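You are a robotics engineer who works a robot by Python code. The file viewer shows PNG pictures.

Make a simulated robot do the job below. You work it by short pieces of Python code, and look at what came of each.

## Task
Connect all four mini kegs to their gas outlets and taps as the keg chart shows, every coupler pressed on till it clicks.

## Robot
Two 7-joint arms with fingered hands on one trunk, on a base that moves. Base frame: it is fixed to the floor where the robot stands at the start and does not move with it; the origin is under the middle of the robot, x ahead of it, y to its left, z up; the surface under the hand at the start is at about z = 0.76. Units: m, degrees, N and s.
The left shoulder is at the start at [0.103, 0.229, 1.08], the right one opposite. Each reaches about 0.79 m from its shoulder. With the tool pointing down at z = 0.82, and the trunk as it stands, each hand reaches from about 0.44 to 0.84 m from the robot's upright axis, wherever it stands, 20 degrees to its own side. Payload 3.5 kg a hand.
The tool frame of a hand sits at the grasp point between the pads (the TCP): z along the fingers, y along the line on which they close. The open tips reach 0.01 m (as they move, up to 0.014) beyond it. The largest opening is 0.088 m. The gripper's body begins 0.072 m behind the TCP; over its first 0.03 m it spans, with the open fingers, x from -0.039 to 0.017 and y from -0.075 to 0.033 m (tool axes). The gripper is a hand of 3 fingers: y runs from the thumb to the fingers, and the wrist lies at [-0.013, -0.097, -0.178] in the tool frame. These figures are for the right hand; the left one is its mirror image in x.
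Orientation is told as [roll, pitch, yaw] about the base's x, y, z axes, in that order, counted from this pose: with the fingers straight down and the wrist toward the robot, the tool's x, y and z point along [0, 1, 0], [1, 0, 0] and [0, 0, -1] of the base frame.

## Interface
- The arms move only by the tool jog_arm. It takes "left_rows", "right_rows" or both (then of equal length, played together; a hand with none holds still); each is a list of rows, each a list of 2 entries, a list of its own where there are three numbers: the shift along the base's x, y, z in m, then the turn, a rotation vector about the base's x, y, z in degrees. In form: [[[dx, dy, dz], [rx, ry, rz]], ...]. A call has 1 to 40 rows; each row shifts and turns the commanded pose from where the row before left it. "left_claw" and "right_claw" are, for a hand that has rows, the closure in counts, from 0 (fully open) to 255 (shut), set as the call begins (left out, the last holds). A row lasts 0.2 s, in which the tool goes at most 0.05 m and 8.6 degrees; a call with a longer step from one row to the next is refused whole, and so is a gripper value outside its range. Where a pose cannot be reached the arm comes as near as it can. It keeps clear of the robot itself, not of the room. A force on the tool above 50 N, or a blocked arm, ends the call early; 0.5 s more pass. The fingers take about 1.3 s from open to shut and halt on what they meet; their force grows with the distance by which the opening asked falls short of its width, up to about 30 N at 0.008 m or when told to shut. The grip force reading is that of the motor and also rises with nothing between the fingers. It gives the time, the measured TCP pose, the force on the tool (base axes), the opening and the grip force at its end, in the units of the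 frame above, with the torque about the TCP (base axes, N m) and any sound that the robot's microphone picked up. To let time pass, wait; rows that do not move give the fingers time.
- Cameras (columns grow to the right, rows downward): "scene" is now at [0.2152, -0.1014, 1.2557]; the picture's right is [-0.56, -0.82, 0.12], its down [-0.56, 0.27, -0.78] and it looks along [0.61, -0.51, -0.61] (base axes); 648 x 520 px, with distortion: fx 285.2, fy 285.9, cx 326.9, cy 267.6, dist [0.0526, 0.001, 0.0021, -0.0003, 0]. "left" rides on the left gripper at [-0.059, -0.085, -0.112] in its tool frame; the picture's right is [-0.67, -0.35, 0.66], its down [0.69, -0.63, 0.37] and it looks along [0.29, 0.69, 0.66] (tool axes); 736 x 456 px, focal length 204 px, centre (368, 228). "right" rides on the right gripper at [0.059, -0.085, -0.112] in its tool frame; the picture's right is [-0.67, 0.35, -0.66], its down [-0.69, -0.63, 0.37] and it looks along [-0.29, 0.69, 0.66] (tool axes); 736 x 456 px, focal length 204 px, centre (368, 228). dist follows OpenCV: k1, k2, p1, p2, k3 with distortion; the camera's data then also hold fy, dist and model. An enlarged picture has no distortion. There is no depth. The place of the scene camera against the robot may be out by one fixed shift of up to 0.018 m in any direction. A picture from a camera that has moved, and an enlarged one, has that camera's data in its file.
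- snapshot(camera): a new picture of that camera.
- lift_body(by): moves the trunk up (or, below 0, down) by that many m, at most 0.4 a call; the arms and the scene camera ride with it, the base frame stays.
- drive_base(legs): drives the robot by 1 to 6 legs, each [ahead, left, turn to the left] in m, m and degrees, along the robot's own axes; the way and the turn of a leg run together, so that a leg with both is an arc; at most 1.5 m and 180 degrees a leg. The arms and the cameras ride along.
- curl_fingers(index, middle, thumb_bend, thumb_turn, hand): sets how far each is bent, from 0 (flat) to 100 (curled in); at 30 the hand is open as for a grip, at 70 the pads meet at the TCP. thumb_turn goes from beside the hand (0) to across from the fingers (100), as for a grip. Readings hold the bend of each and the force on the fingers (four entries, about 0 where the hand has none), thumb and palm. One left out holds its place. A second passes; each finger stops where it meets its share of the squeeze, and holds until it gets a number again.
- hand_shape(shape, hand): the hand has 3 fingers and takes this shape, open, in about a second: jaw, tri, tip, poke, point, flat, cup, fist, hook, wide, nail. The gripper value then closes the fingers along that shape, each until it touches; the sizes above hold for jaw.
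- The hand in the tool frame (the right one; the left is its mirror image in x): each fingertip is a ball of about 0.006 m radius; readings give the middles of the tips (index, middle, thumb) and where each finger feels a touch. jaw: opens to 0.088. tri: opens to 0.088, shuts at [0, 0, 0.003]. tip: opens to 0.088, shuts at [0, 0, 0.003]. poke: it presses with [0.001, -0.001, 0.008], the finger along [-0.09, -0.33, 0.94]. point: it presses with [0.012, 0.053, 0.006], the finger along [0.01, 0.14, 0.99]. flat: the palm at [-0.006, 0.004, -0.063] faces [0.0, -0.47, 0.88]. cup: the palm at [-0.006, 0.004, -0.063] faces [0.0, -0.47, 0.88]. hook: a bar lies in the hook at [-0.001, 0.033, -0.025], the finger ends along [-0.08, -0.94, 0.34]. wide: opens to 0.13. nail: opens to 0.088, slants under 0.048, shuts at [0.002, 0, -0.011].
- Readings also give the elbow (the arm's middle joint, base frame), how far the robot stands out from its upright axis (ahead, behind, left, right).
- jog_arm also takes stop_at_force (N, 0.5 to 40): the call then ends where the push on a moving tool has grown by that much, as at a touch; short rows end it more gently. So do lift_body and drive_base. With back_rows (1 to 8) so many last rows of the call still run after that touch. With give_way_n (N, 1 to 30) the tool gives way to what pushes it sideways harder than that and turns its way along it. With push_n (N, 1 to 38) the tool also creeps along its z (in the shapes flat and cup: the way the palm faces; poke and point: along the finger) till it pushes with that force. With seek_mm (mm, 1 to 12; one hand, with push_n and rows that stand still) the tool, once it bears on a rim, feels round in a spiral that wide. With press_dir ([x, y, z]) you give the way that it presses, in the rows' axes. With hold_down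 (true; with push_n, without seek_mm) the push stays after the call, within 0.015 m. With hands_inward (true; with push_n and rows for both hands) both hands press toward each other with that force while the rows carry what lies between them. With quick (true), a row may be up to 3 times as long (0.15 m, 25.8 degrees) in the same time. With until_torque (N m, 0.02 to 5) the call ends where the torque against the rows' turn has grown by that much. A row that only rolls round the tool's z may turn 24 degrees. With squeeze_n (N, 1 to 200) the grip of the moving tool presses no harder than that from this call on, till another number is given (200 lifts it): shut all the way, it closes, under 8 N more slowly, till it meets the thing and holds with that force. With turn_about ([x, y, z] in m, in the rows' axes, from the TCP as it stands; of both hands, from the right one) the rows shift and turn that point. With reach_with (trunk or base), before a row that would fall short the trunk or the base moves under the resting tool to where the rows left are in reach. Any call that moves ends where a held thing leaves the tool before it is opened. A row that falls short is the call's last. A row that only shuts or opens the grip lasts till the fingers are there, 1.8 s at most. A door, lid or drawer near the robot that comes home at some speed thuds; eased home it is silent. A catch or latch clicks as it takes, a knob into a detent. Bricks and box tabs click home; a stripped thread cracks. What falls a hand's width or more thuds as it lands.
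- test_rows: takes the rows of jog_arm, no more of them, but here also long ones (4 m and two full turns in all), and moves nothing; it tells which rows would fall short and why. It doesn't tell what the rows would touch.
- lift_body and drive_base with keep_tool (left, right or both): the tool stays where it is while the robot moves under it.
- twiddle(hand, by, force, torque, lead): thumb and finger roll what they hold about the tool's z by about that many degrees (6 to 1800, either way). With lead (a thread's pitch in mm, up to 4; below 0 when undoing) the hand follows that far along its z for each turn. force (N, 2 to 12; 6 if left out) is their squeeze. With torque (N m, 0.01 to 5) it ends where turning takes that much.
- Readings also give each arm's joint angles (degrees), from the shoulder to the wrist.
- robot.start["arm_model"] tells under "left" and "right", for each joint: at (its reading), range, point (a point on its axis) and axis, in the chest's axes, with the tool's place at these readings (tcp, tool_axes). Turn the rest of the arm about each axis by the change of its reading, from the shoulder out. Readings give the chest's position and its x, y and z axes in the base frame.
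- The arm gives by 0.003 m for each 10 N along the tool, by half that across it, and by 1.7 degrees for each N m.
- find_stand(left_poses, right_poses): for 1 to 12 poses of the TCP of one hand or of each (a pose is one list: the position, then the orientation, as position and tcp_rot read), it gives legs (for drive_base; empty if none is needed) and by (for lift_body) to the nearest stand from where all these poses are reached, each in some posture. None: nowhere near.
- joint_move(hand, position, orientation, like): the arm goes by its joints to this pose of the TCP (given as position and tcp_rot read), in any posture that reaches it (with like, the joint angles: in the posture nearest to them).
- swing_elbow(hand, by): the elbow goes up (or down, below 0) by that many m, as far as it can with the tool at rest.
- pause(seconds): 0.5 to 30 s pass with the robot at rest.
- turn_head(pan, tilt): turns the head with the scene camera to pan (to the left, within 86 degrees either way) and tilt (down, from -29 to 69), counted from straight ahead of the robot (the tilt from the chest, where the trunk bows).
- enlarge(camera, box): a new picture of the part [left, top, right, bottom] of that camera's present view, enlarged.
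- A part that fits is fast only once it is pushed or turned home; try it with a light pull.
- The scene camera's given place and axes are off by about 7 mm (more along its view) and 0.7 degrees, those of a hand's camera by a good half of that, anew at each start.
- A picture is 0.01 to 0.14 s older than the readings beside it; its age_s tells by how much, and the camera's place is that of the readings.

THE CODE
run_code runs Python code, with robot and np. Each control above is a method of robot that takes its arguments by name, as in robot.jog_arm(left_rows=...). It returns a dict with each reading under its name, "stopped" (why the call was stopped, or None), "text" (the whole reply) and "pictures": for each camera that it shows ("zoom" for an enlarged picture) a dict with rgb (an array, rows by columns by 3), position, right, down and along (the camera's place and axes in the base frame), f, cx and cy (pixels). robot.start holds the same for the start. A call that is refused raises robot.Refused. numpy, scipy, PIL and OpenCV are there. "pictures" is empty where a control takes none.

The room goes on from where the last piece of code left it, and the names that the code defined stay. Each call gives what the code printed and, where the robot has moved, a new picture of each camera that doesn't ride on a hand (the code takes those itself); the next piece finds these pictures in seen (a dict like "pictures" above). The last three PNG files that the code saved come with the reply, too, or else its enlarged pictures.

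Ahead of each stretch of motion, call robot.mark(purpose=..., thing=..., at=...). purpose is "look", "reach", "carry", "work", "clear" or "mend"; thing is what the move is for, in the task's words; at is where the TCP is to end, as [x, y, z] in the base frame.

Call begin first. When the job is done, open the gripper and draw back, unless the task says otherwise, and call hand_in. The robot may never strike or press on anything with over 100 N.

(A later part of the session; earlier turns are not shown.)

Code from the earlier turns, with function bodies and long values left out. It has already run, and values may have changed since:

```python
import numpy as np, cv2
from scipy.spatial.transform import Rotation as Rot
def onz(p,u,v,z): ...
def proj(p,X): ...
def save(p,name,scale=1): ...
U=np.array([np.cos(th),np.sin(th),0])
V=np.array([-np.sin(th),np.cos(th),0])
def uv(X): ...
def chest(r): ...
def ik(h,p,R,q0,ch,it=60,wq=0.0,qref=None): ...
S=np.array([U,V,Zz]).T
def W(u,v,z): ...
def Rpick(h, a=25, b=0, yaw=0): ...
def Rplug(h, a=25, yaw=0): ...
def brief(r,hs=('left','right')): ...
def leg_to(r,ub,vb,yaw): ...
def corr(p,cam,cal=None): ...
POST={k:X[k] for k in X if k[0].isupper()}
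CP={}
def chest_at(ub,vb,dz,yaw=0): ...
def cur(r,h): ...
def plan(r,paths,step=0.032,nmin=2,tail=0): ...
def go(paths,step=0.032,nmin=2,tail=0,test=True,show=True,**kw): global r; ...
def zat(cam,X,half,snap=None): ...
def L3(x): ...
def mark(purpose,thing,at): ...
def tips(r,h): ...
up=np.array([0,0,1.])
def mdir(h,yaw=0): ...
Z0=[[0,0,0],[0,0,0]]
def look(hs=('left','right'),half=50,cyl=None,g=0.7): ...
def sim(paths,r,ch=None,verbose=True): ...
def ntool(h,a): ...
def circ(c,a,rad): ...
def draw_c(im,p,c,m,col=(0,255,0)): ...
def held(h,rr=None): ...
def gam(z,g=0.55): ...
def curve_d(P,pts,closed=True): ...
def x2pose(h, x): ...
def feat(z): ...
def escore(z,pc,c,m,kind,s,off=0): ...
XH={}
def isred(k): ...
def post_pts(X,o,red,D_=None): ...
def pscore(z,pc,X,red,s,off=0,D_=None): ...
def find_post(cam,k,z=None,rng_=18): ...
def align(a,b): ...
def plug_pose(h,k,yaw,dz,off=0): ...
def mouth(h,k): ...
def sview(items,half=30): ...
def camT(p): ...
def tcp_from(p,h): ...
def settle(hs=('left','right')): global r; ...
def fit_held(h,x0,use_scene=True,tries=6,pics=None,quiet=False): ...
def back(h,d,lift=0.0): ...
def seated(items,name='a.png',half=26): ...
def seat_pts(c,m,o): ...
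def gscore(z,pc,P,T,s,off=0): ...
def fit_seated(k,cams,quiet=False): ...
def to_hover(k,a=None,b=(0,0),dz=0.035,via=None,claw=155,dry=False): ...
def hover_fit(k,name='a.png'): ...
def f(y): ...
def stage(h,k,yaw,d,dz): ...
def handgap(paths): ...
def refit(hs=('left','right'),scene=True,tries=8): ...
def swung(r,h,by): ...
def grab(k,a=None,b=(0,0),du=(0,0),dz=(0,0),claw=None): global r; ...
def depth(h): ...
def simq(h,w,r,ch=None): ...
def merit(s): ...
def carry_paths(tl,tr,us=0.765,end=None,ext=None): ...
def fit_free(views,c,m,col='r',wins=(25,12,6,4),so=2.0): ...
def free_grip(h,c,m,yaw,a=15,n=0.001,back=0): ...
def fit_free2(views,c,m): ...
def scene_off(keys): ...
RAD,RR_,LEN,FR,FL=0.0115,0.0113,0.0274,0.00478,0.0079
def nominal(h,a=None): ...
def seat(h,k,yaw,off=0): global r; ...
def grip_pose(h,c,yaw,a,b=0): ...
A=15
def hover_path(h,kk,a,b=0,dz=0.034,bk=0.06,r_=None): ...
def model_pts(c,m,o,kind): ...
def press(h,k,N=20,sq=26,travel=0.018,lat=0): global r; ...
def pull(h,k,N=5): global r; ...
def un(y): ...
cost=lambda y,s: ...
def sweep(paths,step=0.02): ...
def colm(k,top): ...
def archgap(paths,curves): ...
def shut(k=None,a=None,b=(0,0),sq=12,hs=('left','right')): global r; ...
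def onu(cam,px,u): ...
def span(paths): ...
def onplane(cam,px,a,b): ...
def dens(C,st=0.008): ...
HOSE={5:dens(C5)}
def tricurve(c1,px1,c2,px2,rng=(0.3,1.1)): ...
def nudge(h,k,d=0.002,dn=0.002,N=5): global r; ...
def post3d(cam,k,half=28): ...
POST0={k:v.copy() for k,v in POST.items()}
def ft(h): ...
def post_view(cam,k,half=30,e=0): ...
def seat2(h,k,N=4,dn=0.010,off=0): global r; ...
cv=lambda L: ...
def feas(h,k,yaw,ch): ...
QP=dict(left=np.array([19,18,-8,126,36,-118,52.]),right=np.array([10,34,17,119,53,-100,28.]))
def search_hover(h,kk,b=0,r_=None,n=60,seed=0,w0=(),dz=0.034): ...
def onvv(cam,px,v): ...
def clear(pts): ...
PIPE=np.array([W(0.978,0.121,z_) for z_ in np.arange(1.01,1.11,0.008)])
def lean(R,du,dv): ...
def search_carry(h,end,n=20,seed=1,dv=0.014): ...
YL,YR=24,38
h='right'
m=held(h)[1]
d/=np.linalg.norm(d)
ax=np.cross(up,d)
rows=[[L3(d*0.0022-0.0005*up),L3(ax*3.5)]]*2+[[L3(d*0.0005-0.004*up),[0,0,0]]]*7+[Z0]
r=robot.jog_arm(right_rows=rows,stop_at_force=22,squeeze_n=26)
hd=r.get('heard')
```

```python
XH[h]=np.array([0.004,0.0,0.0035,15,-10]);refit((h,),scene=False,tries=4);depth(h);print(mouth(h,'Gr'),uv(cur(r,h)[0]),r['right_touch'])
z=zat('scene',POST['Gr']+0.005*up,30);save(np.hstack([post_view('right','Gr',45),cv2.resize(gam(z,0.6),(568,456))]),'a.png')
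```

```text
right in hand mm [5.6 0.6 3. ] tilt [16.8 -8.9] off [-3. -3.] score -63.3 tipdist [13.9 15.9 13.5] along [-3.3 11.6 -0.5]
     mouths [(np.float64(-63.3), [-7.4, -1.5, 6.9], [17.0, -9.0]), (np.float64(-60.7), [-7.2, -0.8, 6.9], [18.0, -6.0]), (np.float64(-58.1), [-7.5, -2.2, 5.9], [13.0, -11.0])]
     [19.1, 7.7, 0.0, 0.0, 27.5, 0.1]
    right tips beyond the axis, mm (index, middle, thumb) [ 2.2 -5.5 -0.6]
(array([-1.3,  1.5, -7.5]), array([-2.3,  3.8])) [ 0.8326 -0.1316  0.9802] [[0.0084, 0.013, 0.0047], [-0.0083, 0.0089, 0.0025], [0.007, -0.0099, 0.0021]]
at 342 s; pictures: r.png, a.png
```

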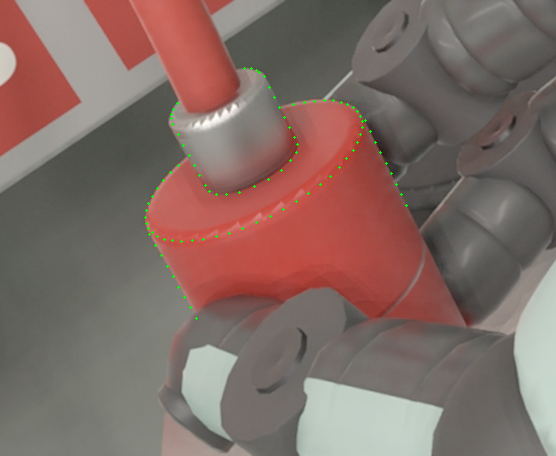

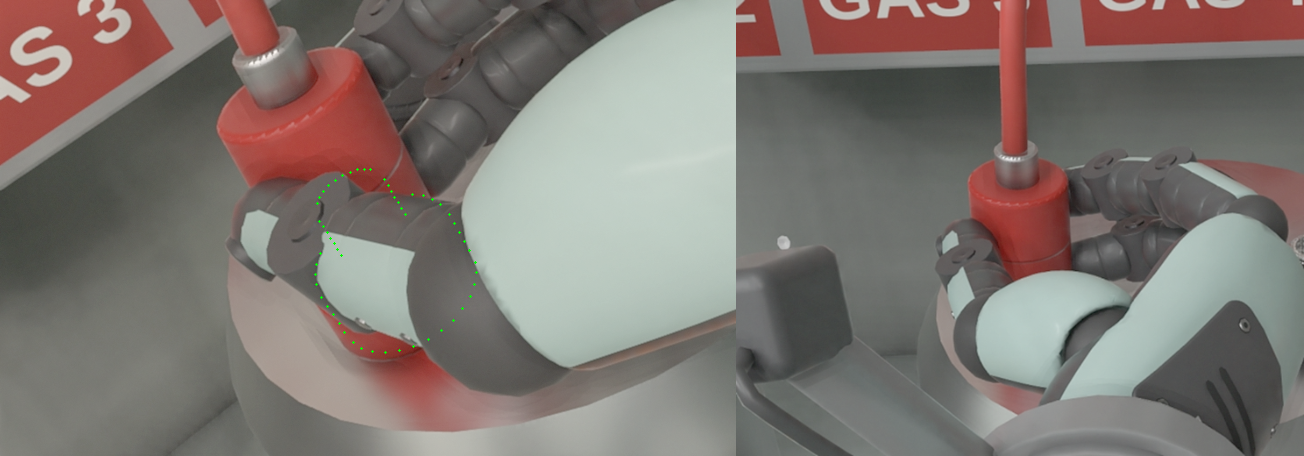

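```python
def to_shoulder(h,k,yaw,a=12,T=None):
    global r
    c,m=held(h);mo=c+m*LEN/2
    if T is None: T=mo+LEN*up-0.35*LEN*np.r_[m[:2],0]
    R=Rplug(h,a,yaw);zh=R[:,2]*[1,1,0];zh/=np.linalg.norm(zh);g=(T+0.011*up-0.003*zh,R)
    rows=plan(r,{h:[g]},step=0.008,nmin=3)[h+'_rows']
    r=robot.jog_arm(**{h+'_rows':[Z0]+rows,h+'_claw':160},squeeze_n=12);settle([h]);e=g[0]-cur(r,h)[0];print('err',(S.T@e*1000).round(1),r.get('heard'))
    return T,g
def sh_view(h,T):
    z=zat(h,T,40);im=gam(z,0.6);pc=corr(z,h)
    for rad,hh in((RAD,0),(FR,FL)):
        for a in proj(pc,np.array([T+hh*up+rad*(np.cos(t)*U+np.sin(t)*V) for t in np.arange(0,6.28,0.2)])): cv2.circle(im,tuple(np.round(a).astype(int)),1,(0,255,0),-1)
    z2=zat('scene',T-0.005*up,30);save(np.hstack([im,cv2.resize(gam(z2,0.7),(568,456))]),'a.png')
    print([(S.T@(t-T)*1000).round(1) for t in tips(r,h)])
mark('work','red coupler onto the GINGER gas post',cur(r,h)[0]+0.012*up)
T,g=to_shoulder(h,'Gr',YR)
r=robot.curl_fingers(hand=h,index=67,thumb_bend=67);settle([h]);print(r['t'],ft(h),r[h+'_finger forces'])
sh_view(h,T)
```

```text
err [-0.2 -0.4 -0.1] None
345.6 ('F', array([-0.3,  0.1, -0.5]), 'M', array([-0.01, -0.04,  0.  ])) [0.0, 0.0, 0.1, 0.0, 0.0, 0.1]
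[array([ 9. , -7. , 14.5]), array([ 13.1, -20.2,   1.1]), array([-6.6,  7.4, 12.4])]
at 346 s; pictures: scene, a.png
```

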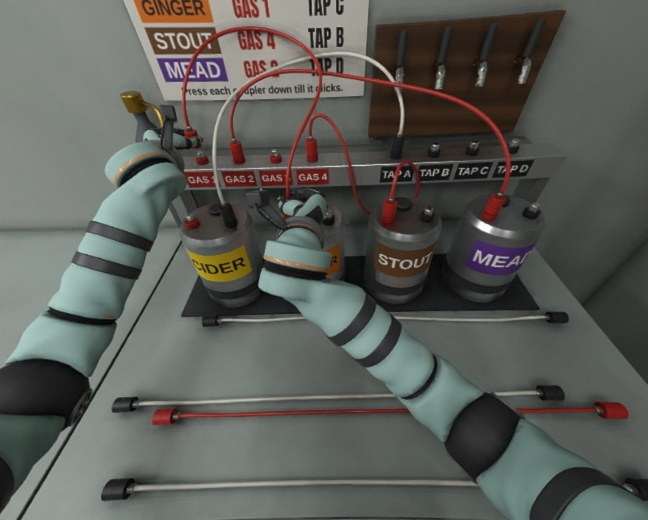

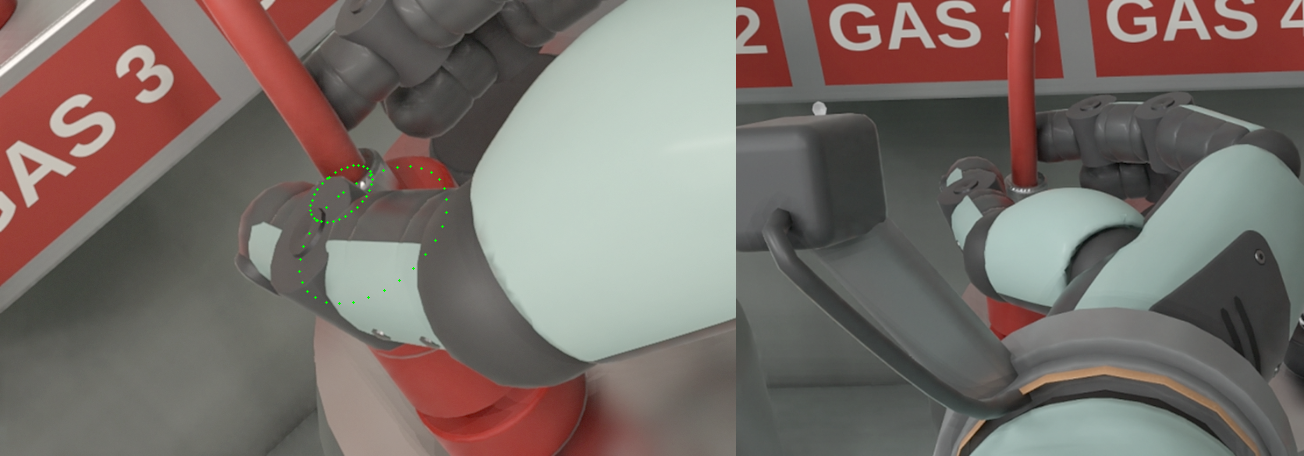

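```python
def sh_press(h,k,lat=0,N=22,n=10):
    global r
    r=robot.jog_arm(**{h+'_rows':[[L3(-0.004*up+lat),[0,0,0]]]+[[[0,0,-0.004],[0,0,0]]]*(n-1)+[Z0]},stop_at_force=N);hd=r.get('heard');settle([h])
    print(r['t'],r['stopped'] and r['stopped'][:20],'HEARD',hd,ft(h),r[h+'_finger forces'],r[h+'_fingertips'],r[h+'_bend'])
    z1=zat(h,POST[k]+0.004*up,45);z2=zat('scene',POST[k]+0.004*up,30);save(np.hstack([gam(z1,0.6),cv2.resize(gam(z2,0.7),(568,456))]),'a.png');return hd
hd=sh_press(h,'Gr',lat=W(0.0006,-0.0008,0))
refit(('left',),scene=False,tries=2);depth('left');settle(['left']);print(mouth('left','G1'))
```

```text
347.9 stopped in row 8 (ri HEARD snap ('F', array([ 0.3, -0.1,  9.5]), 'M', array([0.04, 0.02, 0.02])) [1.7, 0.0, 0.0, 0.0, 8.4, 0.0] [[0.0057, 0.0091, 0.0032], [-0.0091, 0.024, 0.0023], [0.0034, -0.012, 0.0039]] [67.0, 55.0, 66.0, 100.0]
left in hand mm [ 1.5 -1.4  2. ] tilt [12.6 -3.2] off [-1. -2.] score -59.5 tipdist [13.6 13.8 15.6] along [-7.6  8.3 -0.7]
     mouths [(np.float64(-59.5), [14.9, -2.2, 5.0], [13.0, -3.0]), (np.float64(-59.5), [14.8, -2.5, 4.6], [12.0, -3.0])]
     [5.1, 5.1, 0.0, 0.0, 10.2, 0.1]
    left tips beyond the axis, mm (index, middle, thumb) [2.3 0.8 0.1]
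(array([0. , 2.2, 9.5]), array([-0.3,  0.5]))
at 348 s; pictures: scene, a.png, l.png
```

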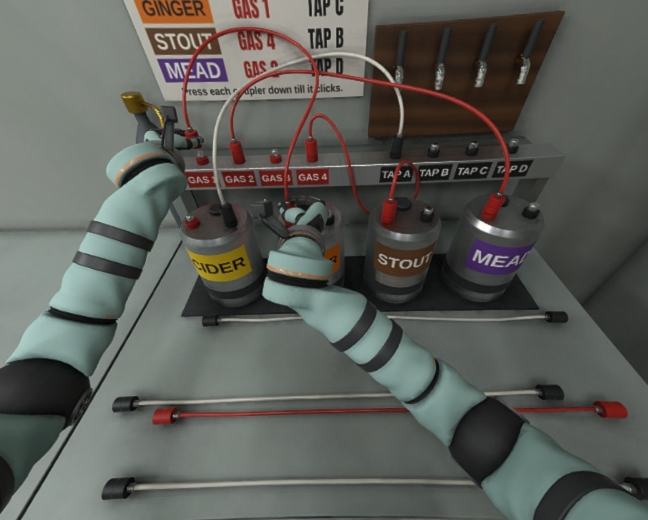

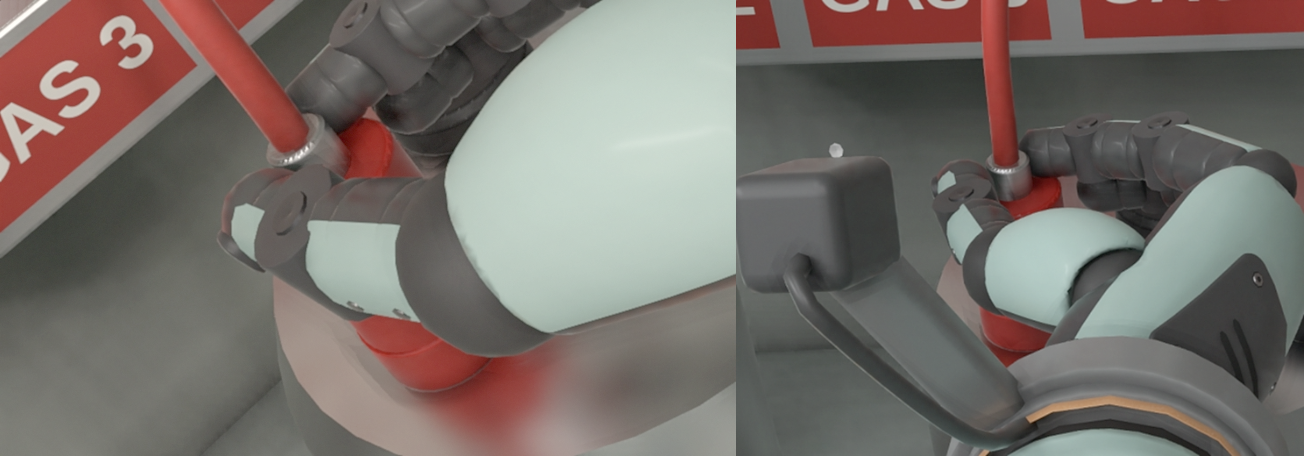

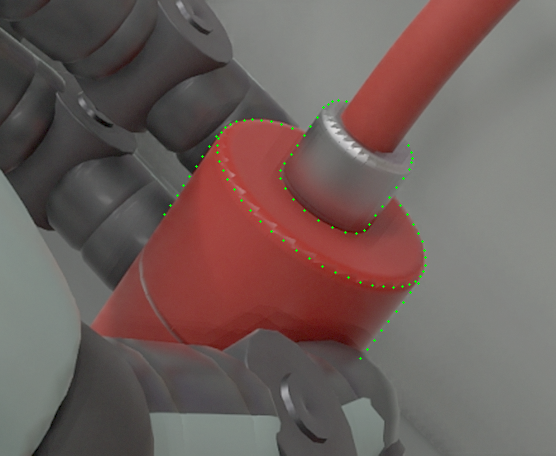

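```python
print(uv(np.r_[r['robot x, y, heading'][:2],0]))
for key in('w2','r2'):
  for ub,dz in((0.172,0.03),(0.172,0.06),(0.14,0.03),(0.11,0.03)):
    ch=chest_at(ub,-0.183,dz);o=[]
    for hh in('left','right'):
        p,R=grip_pose(hh,*CP[key+hh[0].upper()],A);q=QP[hh].copy()
        for pp in(p+0.1*up,p+0.1*up,p+0.05*up,p): q,e,er,pts=ik(hh,pp,R,q,ch)
        o.append((round(float(e),3),q.round().astype(int).tolist(),[float(x) for x in clear(pts)]))
    print(key,ub,dz,o)
pr=search_hover('right','w2R',0,n=25,w0=[back('right',0.06,0.01)])
print([uv(p).round(3).tolist() for p,R in pr]);sim(dict(right=pr+[grip_pose('right',*CP['w2R'],A)]),r);handgap(dict(right=pr))
```

```text
[ 0.1714 -0.1857  0.    ]
w2 0.172 0.03 [(0.0, [7, 19, 9, 134, 43, -111, 37], [0.116, 0.79]), (0.0, [9, 24, 9, 132, 47, -112, 37], [0.105, 0.195])]
w2 0.172 0.06 [(0.0, [3, 22, 4, 128, 37, -100, 36], [0.138, 0.789]), (0.0, [6, 28, 4, 127, 41, -102, 37], [0.131, 0.184])]
w2 0.14 0.03 [(0.0, [12, 22, 7, 128, 43, -110, 38], [0.119, 0.789]), (0.0, [14, 28, 7, 126, 47, -111, 40], [0.111, 0.185])]
w2 0.11 0.03 [(0.0, [17, 23, 6, 122, 43, -109, 38], [0.122, 0.789]), (0.0, [19, 30, 4, 120, 47, -109, 41], [0.116, 0.18])]
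r2 0.172 0.03 [(0.0, [7, 19, -7, 140, 37, -119, 52], [0.12, 0.79]), (0.0, [4, 25, 24, 130, 54, -106, 24], [0.126, 0.161])]
r2 0.172 0.06 [(0.0, [5, 28, -14, 134, 33, -109, 58], [0.145, 0.789]), (0.0, [0, 26, 19, 125, 48, -96, 22], [0.145, 0.159])]
r2 0.14 0.03 [(0.0, [13, 26, -10, 134, 41, -119, 58], [0.124, 0.789]), (0.0, [9, 28, 21, 125, 53, -105, 26], [0.13, 0.154])]
r2 0.11 0.03 [(0.0, [17, 23, -7, 128, 40, -117, 54], [0.125, 0.789]), (0.0, [13, 31, 18, 119, 52, -104, 28], [0.134, 0.149])]
right w2R 0 [0.48 0.52 0.33 0.75 0.82 0.07] {'err': np.float64(0.001), 'table': np.float64(0.058), 'rack': np.float64(0.186), 'q': array([   5.778,   26.544,    9.22 ,  133.882,   47.691, -110.009,   38.277]), 'q6': np.float64(-161.917), 'q7': np.float64(157.133)}
[[0.789, -0.168, 1.018], [0.699, -0.37, 0.961], [0.607, -0.516, 0.843], [0.602, -0.554, 0.807]]
right 30 maxerr 0.0009 min table 0.058 min rack 0.192 qend [   6.   25.   10.  134.   47. -110.   37.] q6 min -162.0
every row is in reach
right fingertips at the last pose, as now bent (base frame): [[0.419, -0.706, 0.764], [0.429, -0.723, 0.768], [0.399, -0.701, 0.765]]
hand gap 0.12 keg gap 0.028
at 348 s; pictures: scene
```

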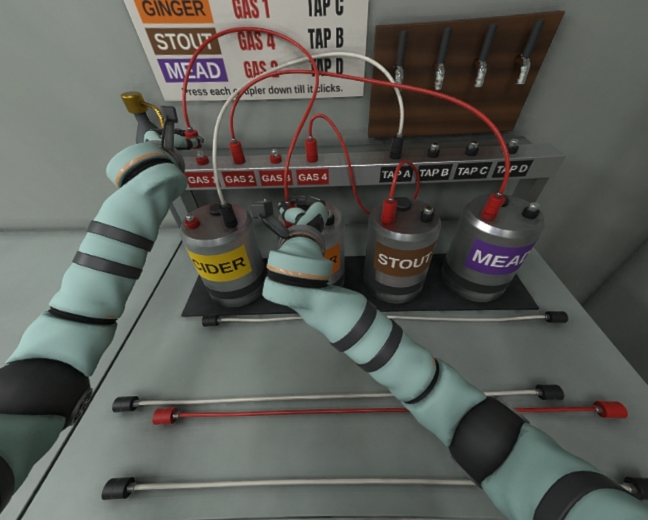

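```python
mark('clear','red coupler on the GINGER gas post',back('right',0.07,0.012)[0])
r=robot.jog_arm(right_rows=[[[0,0,0.005],[0,0,0]]],right_claw=155);settle()
go(dict(right=[back('right',0.07,0.012)],left=[plug_pose('left','G1',YL,0.005)]),step=0.018,tail=0,show=False);settle()
print(mouth('left','G1'))
h='left';mark('work','red coupler onto GAS 1',plug_pose(h,'G1',YL,-0.011)[0])
z=seat2(h,'G1',dn=0.012)
refit((h,),scene=False,tries=2);depth(h);print(mouth(h,'G1'))
save(np.hstack([post_view('left','G1'),fit_seated('Gr',['scene','right'])]),'a.png')
```

```text
(array([ 1.1, -0.1,  5.3]), array([0.1, 0.3]))
seat G1 352.0 stopped in row 5 (le None ('F', array([-1.4, -1. , -2.3]), 'M', array([-0.01,  0.05,  0.  ])) [5.1, 4.4, 0.0, 0.1, 10.9, 0.1] mouth (array([ 0.8, -0.3, -5.9]), array([-0. ,  0.2]))
left in hand mm [ 1.7 -2.1  2. ] tilt [11.9 -5. ] off [12. -7.] score -57.5 tipdist [14.  14.7 15.3] along [-7.4  5.8  0.4]
     mouths [(np.float64(-57.5), [15.1, -3.3, 4.8], [12.0, -5.0]), (np.float64(-48.5), [15.4, -3.0, 4.9], [9.0, -7.0])]
     [5.1, 4.4, 0.0, 0.1, 10.9, 0.1]
    left tips beyond the axis, mm (index, middle, thumb) [ 2.5 -0.2  1. ]
(array([ 0.1, -1.1, -6.1]), array([-1.4, -1.2]))
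Gr mouth mm [ -0.4  -0.4 -12.1] top leans (u,v) deg [3.8 1.6] offs [array([11., -9.]), array([2., 4.])]
at 352 s; pictures: scene, l.png, a.png
```

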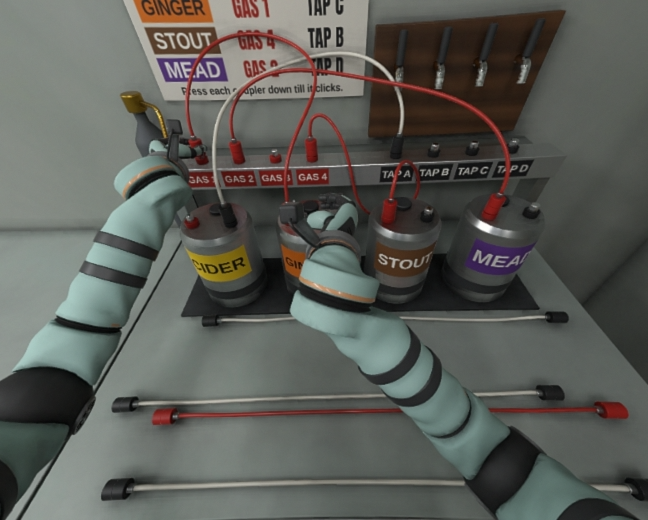

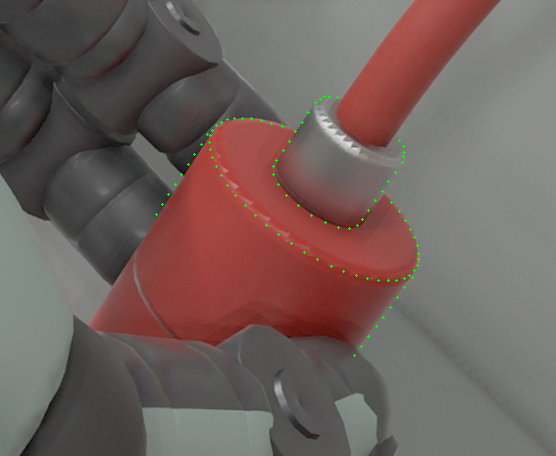

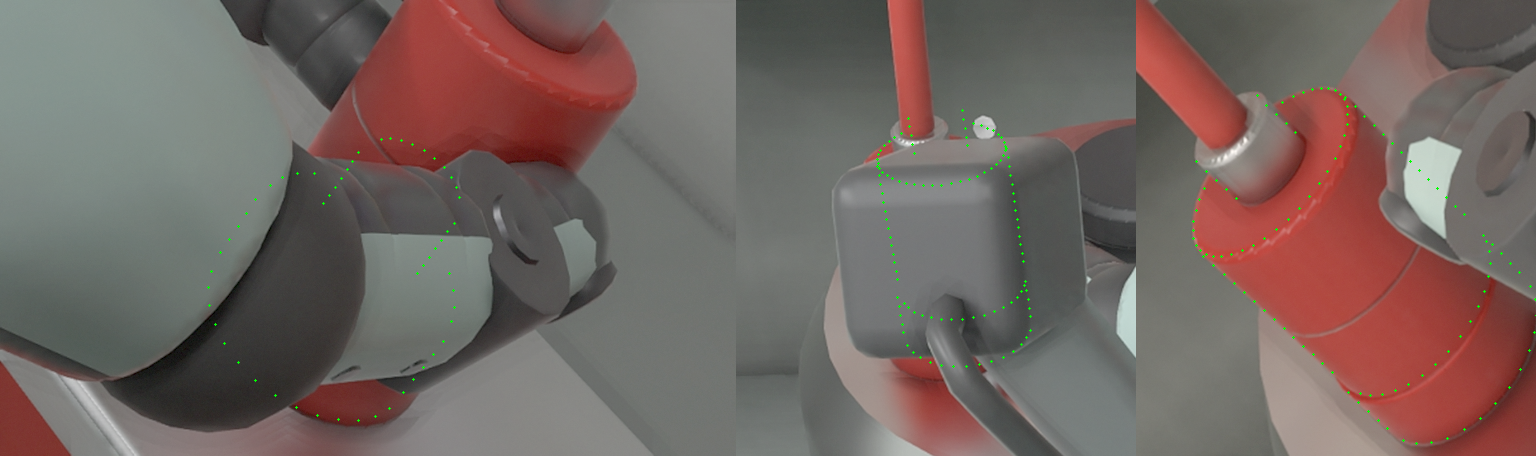

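```python
hd=press(h,'G1',N=21,sq=26,travel=0.030,lat=W(-0.0008,-0.0015,-0.001));print(r['t'],ft(h),r[h+'_fingertips'])
if hd:
    pull(h,'G1',N=4)
XH[h]=XH[h]+np.array([-0.001,0,0,0,0]);refit((h,),scene=False,tries=4);depth(h);print(mouth(h,'G1'))
z=zat('scene',POST['G1']+0.0*up,24);save(np.hstack([post_view('left','G1'),cv2.resize(gam(z,0.6),(568,456))]),'a.png')
```

```text
press G1 stopped in row 9 (left hand): the force on the tool changed  HEARD snap F [-1.3, 0.1, 3.8] [16.3, 10.3, 0.1, 0.0, 26.2, 0.0] 0.0127
  mouth (array([ -2. ,  -2.2, -17.8]), array([-0.8, -1.2]))
354.4 ('F', array([-1.3, -0.3,  3.8]), 'M', array([ 0.08, -0.04, -0.01])) [[-0.0082, 0.0124, 0.0042], [0.0097, 0.0124, 0.0035], [-0.0049, -0.0147, 0.0026]]
pull: stopped in row 4 (left hand): the force on the tool changed  [-0.1, 0.7, -6.9] rose mm 4.0 heard None
  mouth (array([ -2.2,  -0.8, -13.5]), array([-1.6, -1.2]))
left in hand mm [-0.4 -1.4  2.1] tilt [13.  -2.4] off [  9. -12.] score -56.3 tipdist [14.1 14.3 15. ] along [-7.7  9.6 -1. ]
     mouths [(np.float64(-56.3), [13.0, -2.0, 5.2], [13.0, -2.0]), (np.float64(-56.2), [12.9, -2.1, 5.0], [13.0, -2.0]), (np.float64(-56.0), [12.9, -2.2, 4.9], [13.0, -3.0])]
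     [16.3, 9.8, 0.1, 0.0, 25.3, 0.0]
    left tips beyond the axis, mm (index, middle, thumb) [ 3.8 -0.9  0.7]
(array([ -1. ,  -0.1, -11.4]), array([0.5, 0.8]))
at 356 s; pictures: scene, l.png, a.png
```

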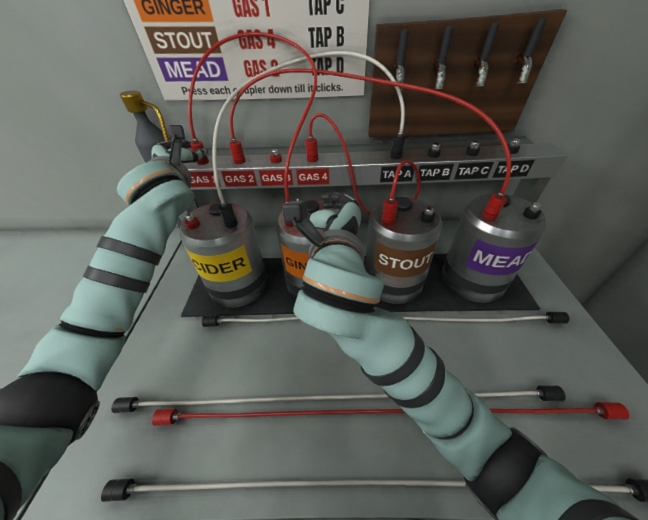

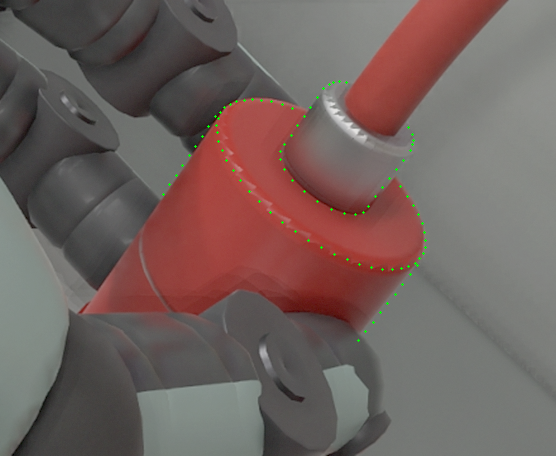

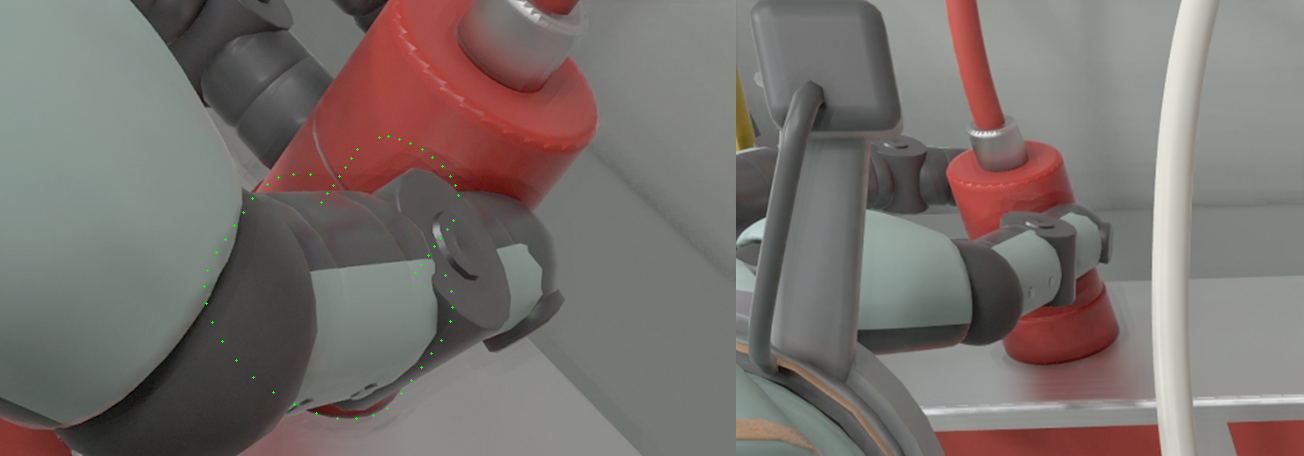

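```python
def release(h,push=0.009,claw=160):
    global r
    if push: r=robot.jog_arm(**{h+'_rows':[[[0,0,-push/2],[0,0,0]]]*2});print('push back',r.get('heard'),ft(h))
    r=robot.jog_arm(**{h+'_rows':[[[0,0,0.003],[0,0,0]]],h+'_claw':claw},squeeze_n=12);settle()
mark('clear','red coupler on GAS 1',back('left',0.14,0.01)[0])
release('left',0.012,163)
p,R=cur(r,'left');w0=[(p-0.03*R[:,2]+0.003*up,R),(W(0.80,0.095,1.06),R)]
pl=search_hover('left','w2L',0,n=25,w0=w0);pr=search_hover('right','w2R',0,n=25)
paths=dict(left=pl,right=pr)
for hh in paths: print(hh,[uv(p).round(3).tolist() for p,R in paths[hh]])
sim(paths,r);handgap(paths);archgap(paths,{'5':HOSE[5],'pipe':PIPE,'Sr':colm('Sr',0.06),'Gb':colm('Gb',0.001),'Cr':colm('Cr',0.001)})
```

```text
push back None ('F', array([ 3.7,  3.3, 14.1]), 'M', array([ 0.14, -0.07,  0.03]))
left w2L 0 [0.34 0.33 0.58 0.47 0.26 0.09] {'err': np.float64(0.0), 'table': np.float64(0.101), 'rack': np.float64(0.792), 'q': array([-61.934, 138.628,  33.05 , 131.573,  35.285, -64.495, 129.027]), 'q6': np.float64(-94.159), 'q7': np.float64(133.983)}
right w2R 0 [0.39 0.67 0.3  0.37 0.62 0.14] {'err': np.float64(0.0), 'table': np.float64(0.083), 'rack': np.float64(0.046), 'q': array([-55.28 , 137.632,  26.602, 129.72 ,  33.432, -58.332, 124.258]), 'q6': np.float64(-119.971), 'q7': np.float64(148.314)}
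left [[0.943, 0.069, 1.036], [0.8, 0.095, 1.06], [0.729, 0.111, 0.944], [0.595, 0.138, 0.86], [0.59, 0.143, 0.807]]
right [[0.71, -0.43, 0.994], [0.607, -0.517, 0.913], [0.602, -0.554, 0.807]]
left 29 maxerr 0.0002 min table 0.099 min rack 0.793 qend [-54. 133.  32. 135.  42. -64. 120.] q6 min -94.0
right 29 maxerr 0.0015 min table 0.083 min rack 0.027 qend [-45. 132.  24. 133.  41. -58. 115.] q6 min -121.0
every row is in reach
left fingertips at the last pose, as now bent (base frame): [[0.624, -0.051, 0.802], [0.628, -0.034, 0.807], [0.588, -0.037, 0.804]]
right fingertips at the last pose, as now bent (base frame): [[0.433, -0.711, 0.802], [0.43, -0.724, 0.806], [0.386, -0.702, 0.803]]
hand gap 0.163 keg gap 0.045
left 46 {'5': (np.float64(0.026), 0), 'pipe': (np.float64(0.01), 0), 'Sr': (np.float64(0.305), 0), 'Gb': (np.float64(0.209), 0), 'Cr': (np.float64(0.023), 0)}
right 46 {'5': (np.float64(0.153), 0), 'pipe': (np.float64(0.346), 0), 'Sr': (np.float64(0.045), 4), 'Gb': (np.float64(0.056), 0), 'Cr': (np.float64(0.225), 0)}
at 358 s; pictures: scene
```

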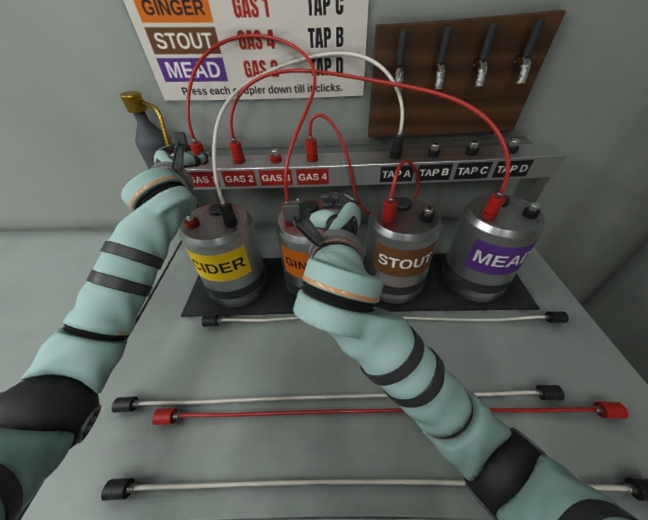

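```python
def simq(h,w,r,ch=None):
    rows=plan(r,{h:w},step=0.04)[h+'_rows'];ch=ch or chest(r);p,R=cur(r,h);q=np.array(r[h+'_joint angles']);o=[]
    for d,a in rows:
        p=p+d;R=Rot.from_rotvec(a,degrees=True).as_matrix()@R;q,e,er,pts=ik(h,p,R,q,ch);o.append((e,*clear(pts),*q))
    o=np.array(o);return dict(err=o[:,0].max(),table=o[:,1].min(),rack=o[:,2].min(),q=o[-1,3:],q6=o[:,8].min(),q7=o[:,9].max(),q2=o[len(o)//3:,4].max(),q4=o[:,6].max())
def merit(s): return min(s['table'],0.075)+min(s['rack']-0.06,0.075)-5*s['err']-0.0006*max(0,-s['q6']-140)-0.001*max(0,s['q7']-160)-0.001*max(0,s['q2']-32)-0.002*max(0,s['q4']-138)
brief(r)
pl=search_hover('left','w2L',0,n=50,w0=w0);pr=search_hover('right','w2R',0,n=50)
for by in(-0.02,-0.04):
    for hh,ww in(('left',w0),('right',())):
        r2=swung(r,hh,by);print(by,np.round(r2[hh+'_joint angles']));search_hover(hh,'w2'+hh[0].upper(),0,r_=r2,n=20,w0=ww)
```

```text
t 357.5 stopped None base [0.1083, -0.2283, -17.3] chest [0.1528, -0.2567, 1.0919]
  left uvz [0.97   0.0568 1.0267] rot [-77.2806789371617, -3.4456855063437333, 48.351568956998086] F [-0.8, 0.0, 0.6] open 0.0183 gf 0.1 elb [0.504 0.132 0.927] q [60.0, 26.1, -7.0, 78.0, 2.5, -58.5, 135.0]
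  right uvz [ 0.7801 -0.1786  1.0281] rot [78.20584049828507, 0.7157065680881579, -69.29326077467647] F [-0.2, 0.0, 0.4] open 0.0352 gf 0.1 elb [ 0.464 -0.387  0.867] q [53.1, 3.4, -30.8, 111.2, -0.7, -97.0, 151.9]
left w2L 0 [0.2  0.59 0.47 0.23 0.88 0.07] {'err': np.float64(0.006), 'table': np.float64(0.101), 'rack': np.float64(0.793), 'q': array([  5.264,  57.099, -10.391, 136.373,  49.039, -99.47 ,  70.359]), 'q6': np.float64(-107.947), 'q7': np.float64(133.979), 'q2': np.float64(79.49), 'q4': np.float64(141.838)}
right w2R 0 [0.48 0.52 0.33 0.75 0.82 0.07] {'err': np.float64(0.008), 'table': np.float64(0.053), 'rack': np.float64(0.121), 'q': array([   4.298,   41.006,    2.701,  134.028,   50.458, -104.794,   50.385]), 'q6': np.float64(-161.615), 'q7': np.float64(148.871), 'q2': np.float64(43.174), 'q4': np.float64(140.685)}
-0.02 [ 61.   8.  17.  78.  -5. -52. 108.]
left w2L 0 [0.2  0.59 0.47 0.23 0.88 0.07] {'err': np.float64(0.005), 'table': np.float64(0.06), 'rack': np.float64(0.789), 'q': array([  5.331,  57.396, -10.574, 136.378,  49.048, -99.336,  70.601]), 'q6': np.float64(-117.676), 'q7': np.float64(106.82), 'q2': np.float64(78.477), 'q4': np.float64(141.992)}
-0.02 [ 45. -13. -20. 111. -14. -83. 131.]
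right w2R 0 [0.48 0.52 0.33 0.75 0.82 0.07] {'err': np.float64(0.008), 'table': np.float64(0.053), 'rack': np.float64(0.121), 'q': array([   4.298,   41.01 ,    2.7  ,  134.028,   50.458, -104.792,   50.388]), 'q6': np.float64(-161.703), 'q7': np.float64(127.362), 'q2': np.float64(43.178), 'q4': np.float64(140.685)}
-0.04 [ 61.   8.  17.  78.  -5. -52. 108.]
left w2L 0 [0.2  0.59 0.47 0.23 0.88 0.07] {'err': np.float64(0.005), 'table': np.float64(0.06), 'rack': np.float64(0.789), 'q': array([  5.331,  57.396, -10.574, 136.378,  49.048, -99.336,  70.601]), 'q6': np.float64(-117.676), 'q7': np.float64(106.82), 'q2': np.float64(78.477), 'q4': np.float64(141.992)}
-0.04 [ 45. -13. -20. 111. -14. -83. 131.]
right w2R 0 [0.48 0.52 0.33 0.75 0.82 0.07] {'err': np.float64(0.008), 'table': np.float64(0.053), 'rack': np.float64(0.121), 'q': array([   4.298,   41.01 ,    2.7  ,  134.028,   50.458, -104.792,   50.388]), 'q6': np.float64(-161.703), 'q7': np.float64(127.362), 'q2': np.float64(43.178), 'q4': np.float64(140.685)}
at 358 s; pictures: none, as the robot has not moved
```

```python
p,R=cur(r,'left');go(dict(left=[(p-0.03*R[:,2]+0.008*up,R)]),step=0.015,show=False,test=False)
mark('reach','white beer line for the GINGER keg',grip_pose('left',*CP['w2L'],A)[0])
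r=robot.drive_base(legs=[leg_to(r,0.108,-0.183,0)]);settle();brief(r)
p,R=cur(r,'left');w0=[(W(0.785,0.095,1.055),R)]
pl=search_hover('left','w2L',0,n=40,w0=w0);pr=search_hover('right','w2R',0,n=40)
paths=dict(left=pl,right=pr)
for hh in paths: print(hh,[uv(p).round(3).tolist() for p,R in paths[hh]])
sim(paths,r);handgap(paths);archgap(paths,{'5':HOSE[5],'pipe':PIPE,'Sr':colm('Sr',0.06),'Gb':colm('Gb',0.001),'Cr':colm('Cr',0.001)})
save(fit_seated('G1',['scene']),'a.png')
```

```text
t 360.4 stopped None base [0.0477, -0.2059, -17.4] chest [0.0707, -0.246, 1.0946]
  left uvz [0.8772 0.0702 1.043 ] rot [-77.37752288858678, -3.285018887928281, 48.369898539105606] F [-0.1, -0.8, 0.2] open 0.0308 gf 0.1 elb [0.43  0.148 0.921] q [56.9, 28.3, -4.4, 81.8, 7.3, -59.7, 132.4]
  right uvz [ 0.7142 -0.1758  1.0286] rot [78.21569918085363, 0.4344291918426033, -69.30027678832752] F [-0.2, 0.7, 0.4] open 0.0352 gf 0.0 elb [ 0.402 -0.377  0.87 ] q [54.9, 2.7, -31.9, 105.8, -1.9, -94.8, 153.1]
left w2L 0 [0.64 0.2  0.07 0.27 0.59 0.11] {'err': np.float64(0.0), 'table': np.float64(0.142), 'rack': np.float64(0.779), 'q': array([ 18.855,  56.158, -16.123, 119.926,  51.034, -93.086,  64.313]), 'q6': np.float64(-98.524), 'q7': np.float64(131.834), 'q2': np.float64(60.803), 'q4': np.float64(133.172)}
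right w2R 0 [0.64 0.2  0.07 0.27 0.59 0.11] {'err': np.float64(0.0), 'table': np.float64(0.094), 'rack': np.float64(0.163), 'q': array([  19.327,   33.317,    0.167,  119.258,   47.003, -107.512,   44.09 ]), 'q6': np.float64(-143.835), 'q7': np.float64(149.918), 'q2': np.float64(33.317), 'q4': np.float64(136.949)}
left [[0.785, 0.095, 1.055], [0.66, 0.104, 1.042], [0.595, 0.138, 0.882], [0.59, 0.143, 0.807]]
right [[0.643, -0.25, 1.018], [0.607, -0.516, 0.882], [0.602, -0.554, 0.807]]
left 26 maxerr 0.0001 min table 0.141 min rack 0.779 qend [ 21.  59. -13. 123.  58. -99.  67.] q6 min -99.0
right 26 maxerr 0.0001 min table 0.094 min rack 0.162 qend [  23.   34.    3.  122.   54. -117.   48.] q6 min -144.0
every row is in reach
left fingertips at the last pose, as now bent (base frame): [[0.627, -0.049, 0.803], [0.631, -0.035, 0.808], [0.585, -0.033, 0.805]]
right fingertips at the last pose, as now bent (base frame): [[0.432, -0.711, 0.804], [0.429, -0.724, 0.807], [0.385, -0.703, 0.805]]
hand gap 0.168 keg gap 0.074
left 41 {'5': (np.float64(0.058), 0), 'pipe': (np.float64(0.092), 0), 'Sr': (np.float64(0.338), 0), 'Gb': (np.float64(0.246), 0), 'Cr': (np.float64(0.057), 0)}
right 41 {'5': (np.float64(0.185), 0), 'pipe': (np.float64(0.383), 0), 'Sr': (np.float64(0.132), 0), 'Gb': (np.float64(0.113), 0), 'Cr': (np.float64(0.245), 0)}
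G1 mouth mm [  0.2   0.1 -11.7] top leans (u,v) deg [-1.3  0.5] offs [array([5., 9.])]
at 360 s; pictures: scene, a.png
```

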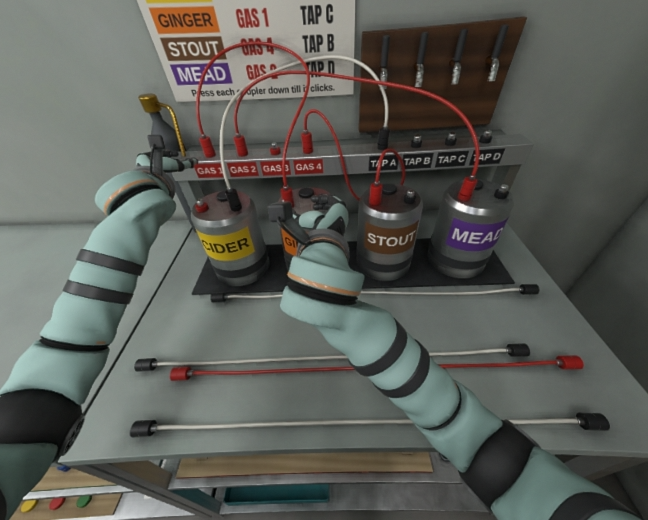

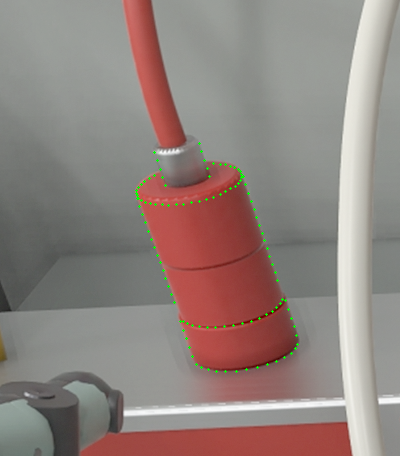

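```python
go(paths,left_claw=160,right_claw=168,tail=1);settle();hover_fit('w2')
```

```text
t 366.9 stopped None base [0.0481, -0.206, -17.4] chest [0.0713, -0.2466, 1.0943]
  left uvz [0.5916 0.1424 0.8079] rot [15.0, -0.1, -16.4] F [0.3, 0.1, 0.4] open 0.0308 gf 0.0 elb [0.263 0.293 0.91 ] q [20.5, 55.1, -11.8, 121.7, 56.7, -99.9, 64.2]
  right uvz [ 0.5995 -0.5546  0.8083] rot [-15.0, -0.3, -15.9] F [-0.4, 0.1, 0.3] open 0.03 gf 0.1 elb [ 0.269 -0.609  0.864] q [21.9, 41.5, -2.6, 122.0, 55.4, -111.9, 53.1]
   err left [ 1.7 -0.2  0.7] 0.1
   err right [-2.4 -0.4  1.1] 0.4
   out [0.547, 0.259, 0.528, 0.53] {}
w2L [0.5897 0.1446 0.772 ] was [0.5899 0.1455 0.7716] 1.9 1.21 51 clear (np.float64(0.187), np.float64(0.781))
w2R [ 0.602  -0.5556  0.772 ] was [ 0.602  -0.5572  0.7716] 1.5 1.64 55 clear (np.float64(0.139), np.float64(0.136))
at 367 s; pictures: scene, a.png
```

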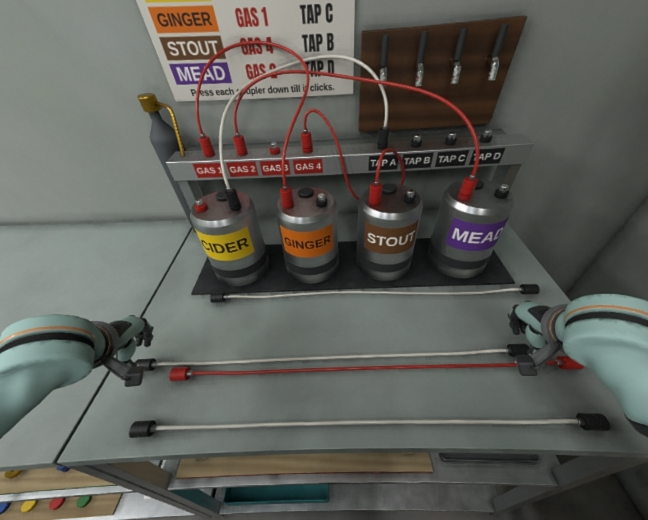

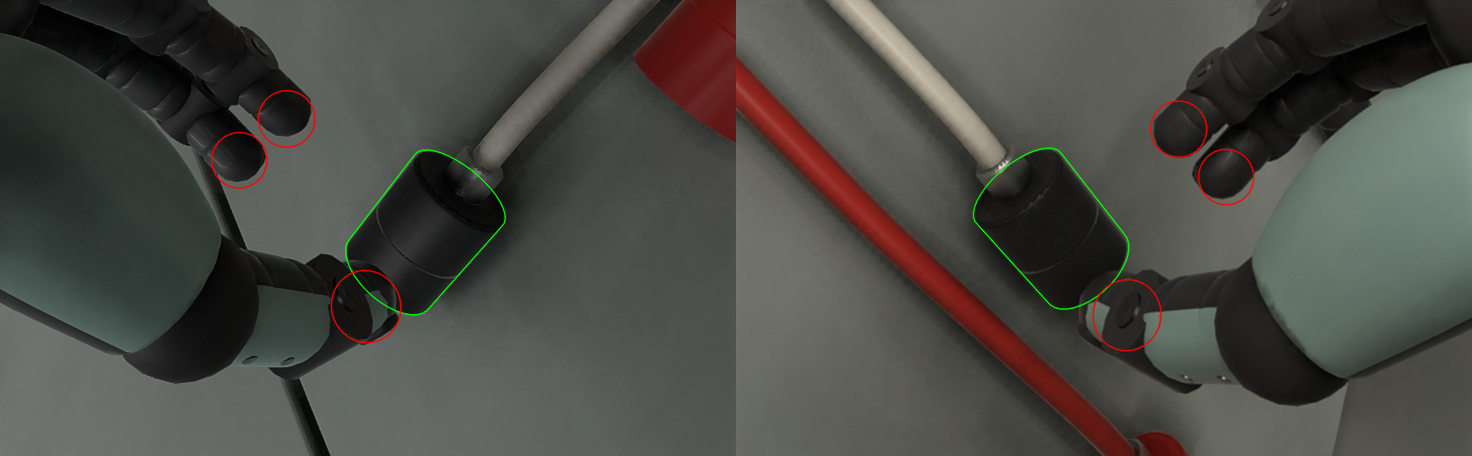

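```python
z=zat('right',CP['w2R'][0]+0.015*up,60);pc=corr(z,'right');im=z['rgb'].astype(int)
msk=(im[...,0]>1.8*im[...,1])&(im[...,0]>35)
for y in(150,220,290,360):
    xs=np.where(msk[y,:420])[0];x=xs.mean();print(y,xs.min(),xs.max(),[(S.T@(onz(pc,x,y,zz)-CP['w2R'][0])*1000).round(1) for zz in(0.764,0.768)])
print(r['right_fingertips'])
```

```text
150 37 84 [array([-25.8,  51.8,  -8. ]), array([-27.7,  52.9,  -4. ])]
220 107 152 [array([-25.4,  33.3,  -8. ]), array([-27.3,  34.9,  -4. ])]
290 182 226 [array([-24.1,  11.3,  -8. ]), array([-26.1,  13.6,  -4. ])]
360 260 301 [array([-22.3, -14.4,  -8. ]), array([-24.3, -11.3,  -4. ])]
[[0.0057, 0.021, 0.0033], [-0.0095, 0.0201, 0.0026], [-0.0008, -0.0215, 0.0013]]
at 367 s; pictures: 1123_zoom.png
```

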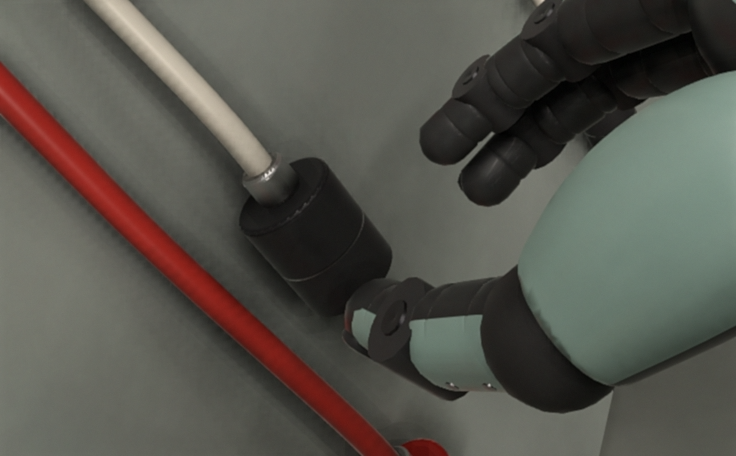

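```python
def grip_pose(h,c,yaw,a,b=0):
    R=Rpick(h,a,b,yaw);return c-0.003*mdir(h,yaw)+0.0008*up,R
CP['w2L']=(CP['w2L'][0],1.2);CP['w2R']=(CP['w2R'][0],1.2)
G={'left':[grip_pose('left',*CP['w2L'],A)]};p,R=grip_pose('right',*CP['w2R'],A);p=p+0.0024*U
G['left']=[(G['left'][0][0]+0.016*up,G['left'][0][1])]+G['left'];G['right']=[(p+0.016*up,R),(p,R)]
go(G,step=0.009,tail=1,right_claw=180);settle()
print({hh:(S.T@(cur(r,hh)[0]-G[hh][-1][0])*1000).round(1) for hh in G},r['right_finger forces'],r['right_fingertips']);look()
```

```text
t 368.3 stopped None base [0.0481, -0.206, -17.4] chest [0.0711, -0.2466, 1.0943]
  left uvz [0.5897 0.1442 0.7725] rot [15.2, -0.2, -16.3] F [-0.3, 0.9, 0.8] open 0.0308 gf 0.0 elb [0.251 0.292 0.902] q [18.1, 53.8, -15.2, 118.8, 49.2, -92.7, 62.4]
  right uvz [ 0.6062 -0.5539  0.7742] rot [-15.0, -0.1, -16.1] F [-0.4, -0.9, 0.9] open 0.0246 gf 0.1 elb [ 0.261 -0.606  0.856] q [20.1, 39.7, -4.8, 117.7, 48.2, -103.5, 48.8]
   err left [-0.1  2.6 -0.3] 0.3
   err right [ 1.9 -1.3  1.4] 0.1
   out [0.552, 0.259, 0.524, 0.522] {}
{'left': array([-2.3,  1.7, -0.6]), 'right': array([ 0.2, -0.5, -0.3])} [0.1, 0.1, 0.1, 0.0, 0.2, 0.0] [[0.0049, 0.0179, 0.0027], [-0.0091, 0.0182, 0.0026], [-0.0002, -0.0203, 0.0034]]
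at 368 s; pictures: scene, a.png
```

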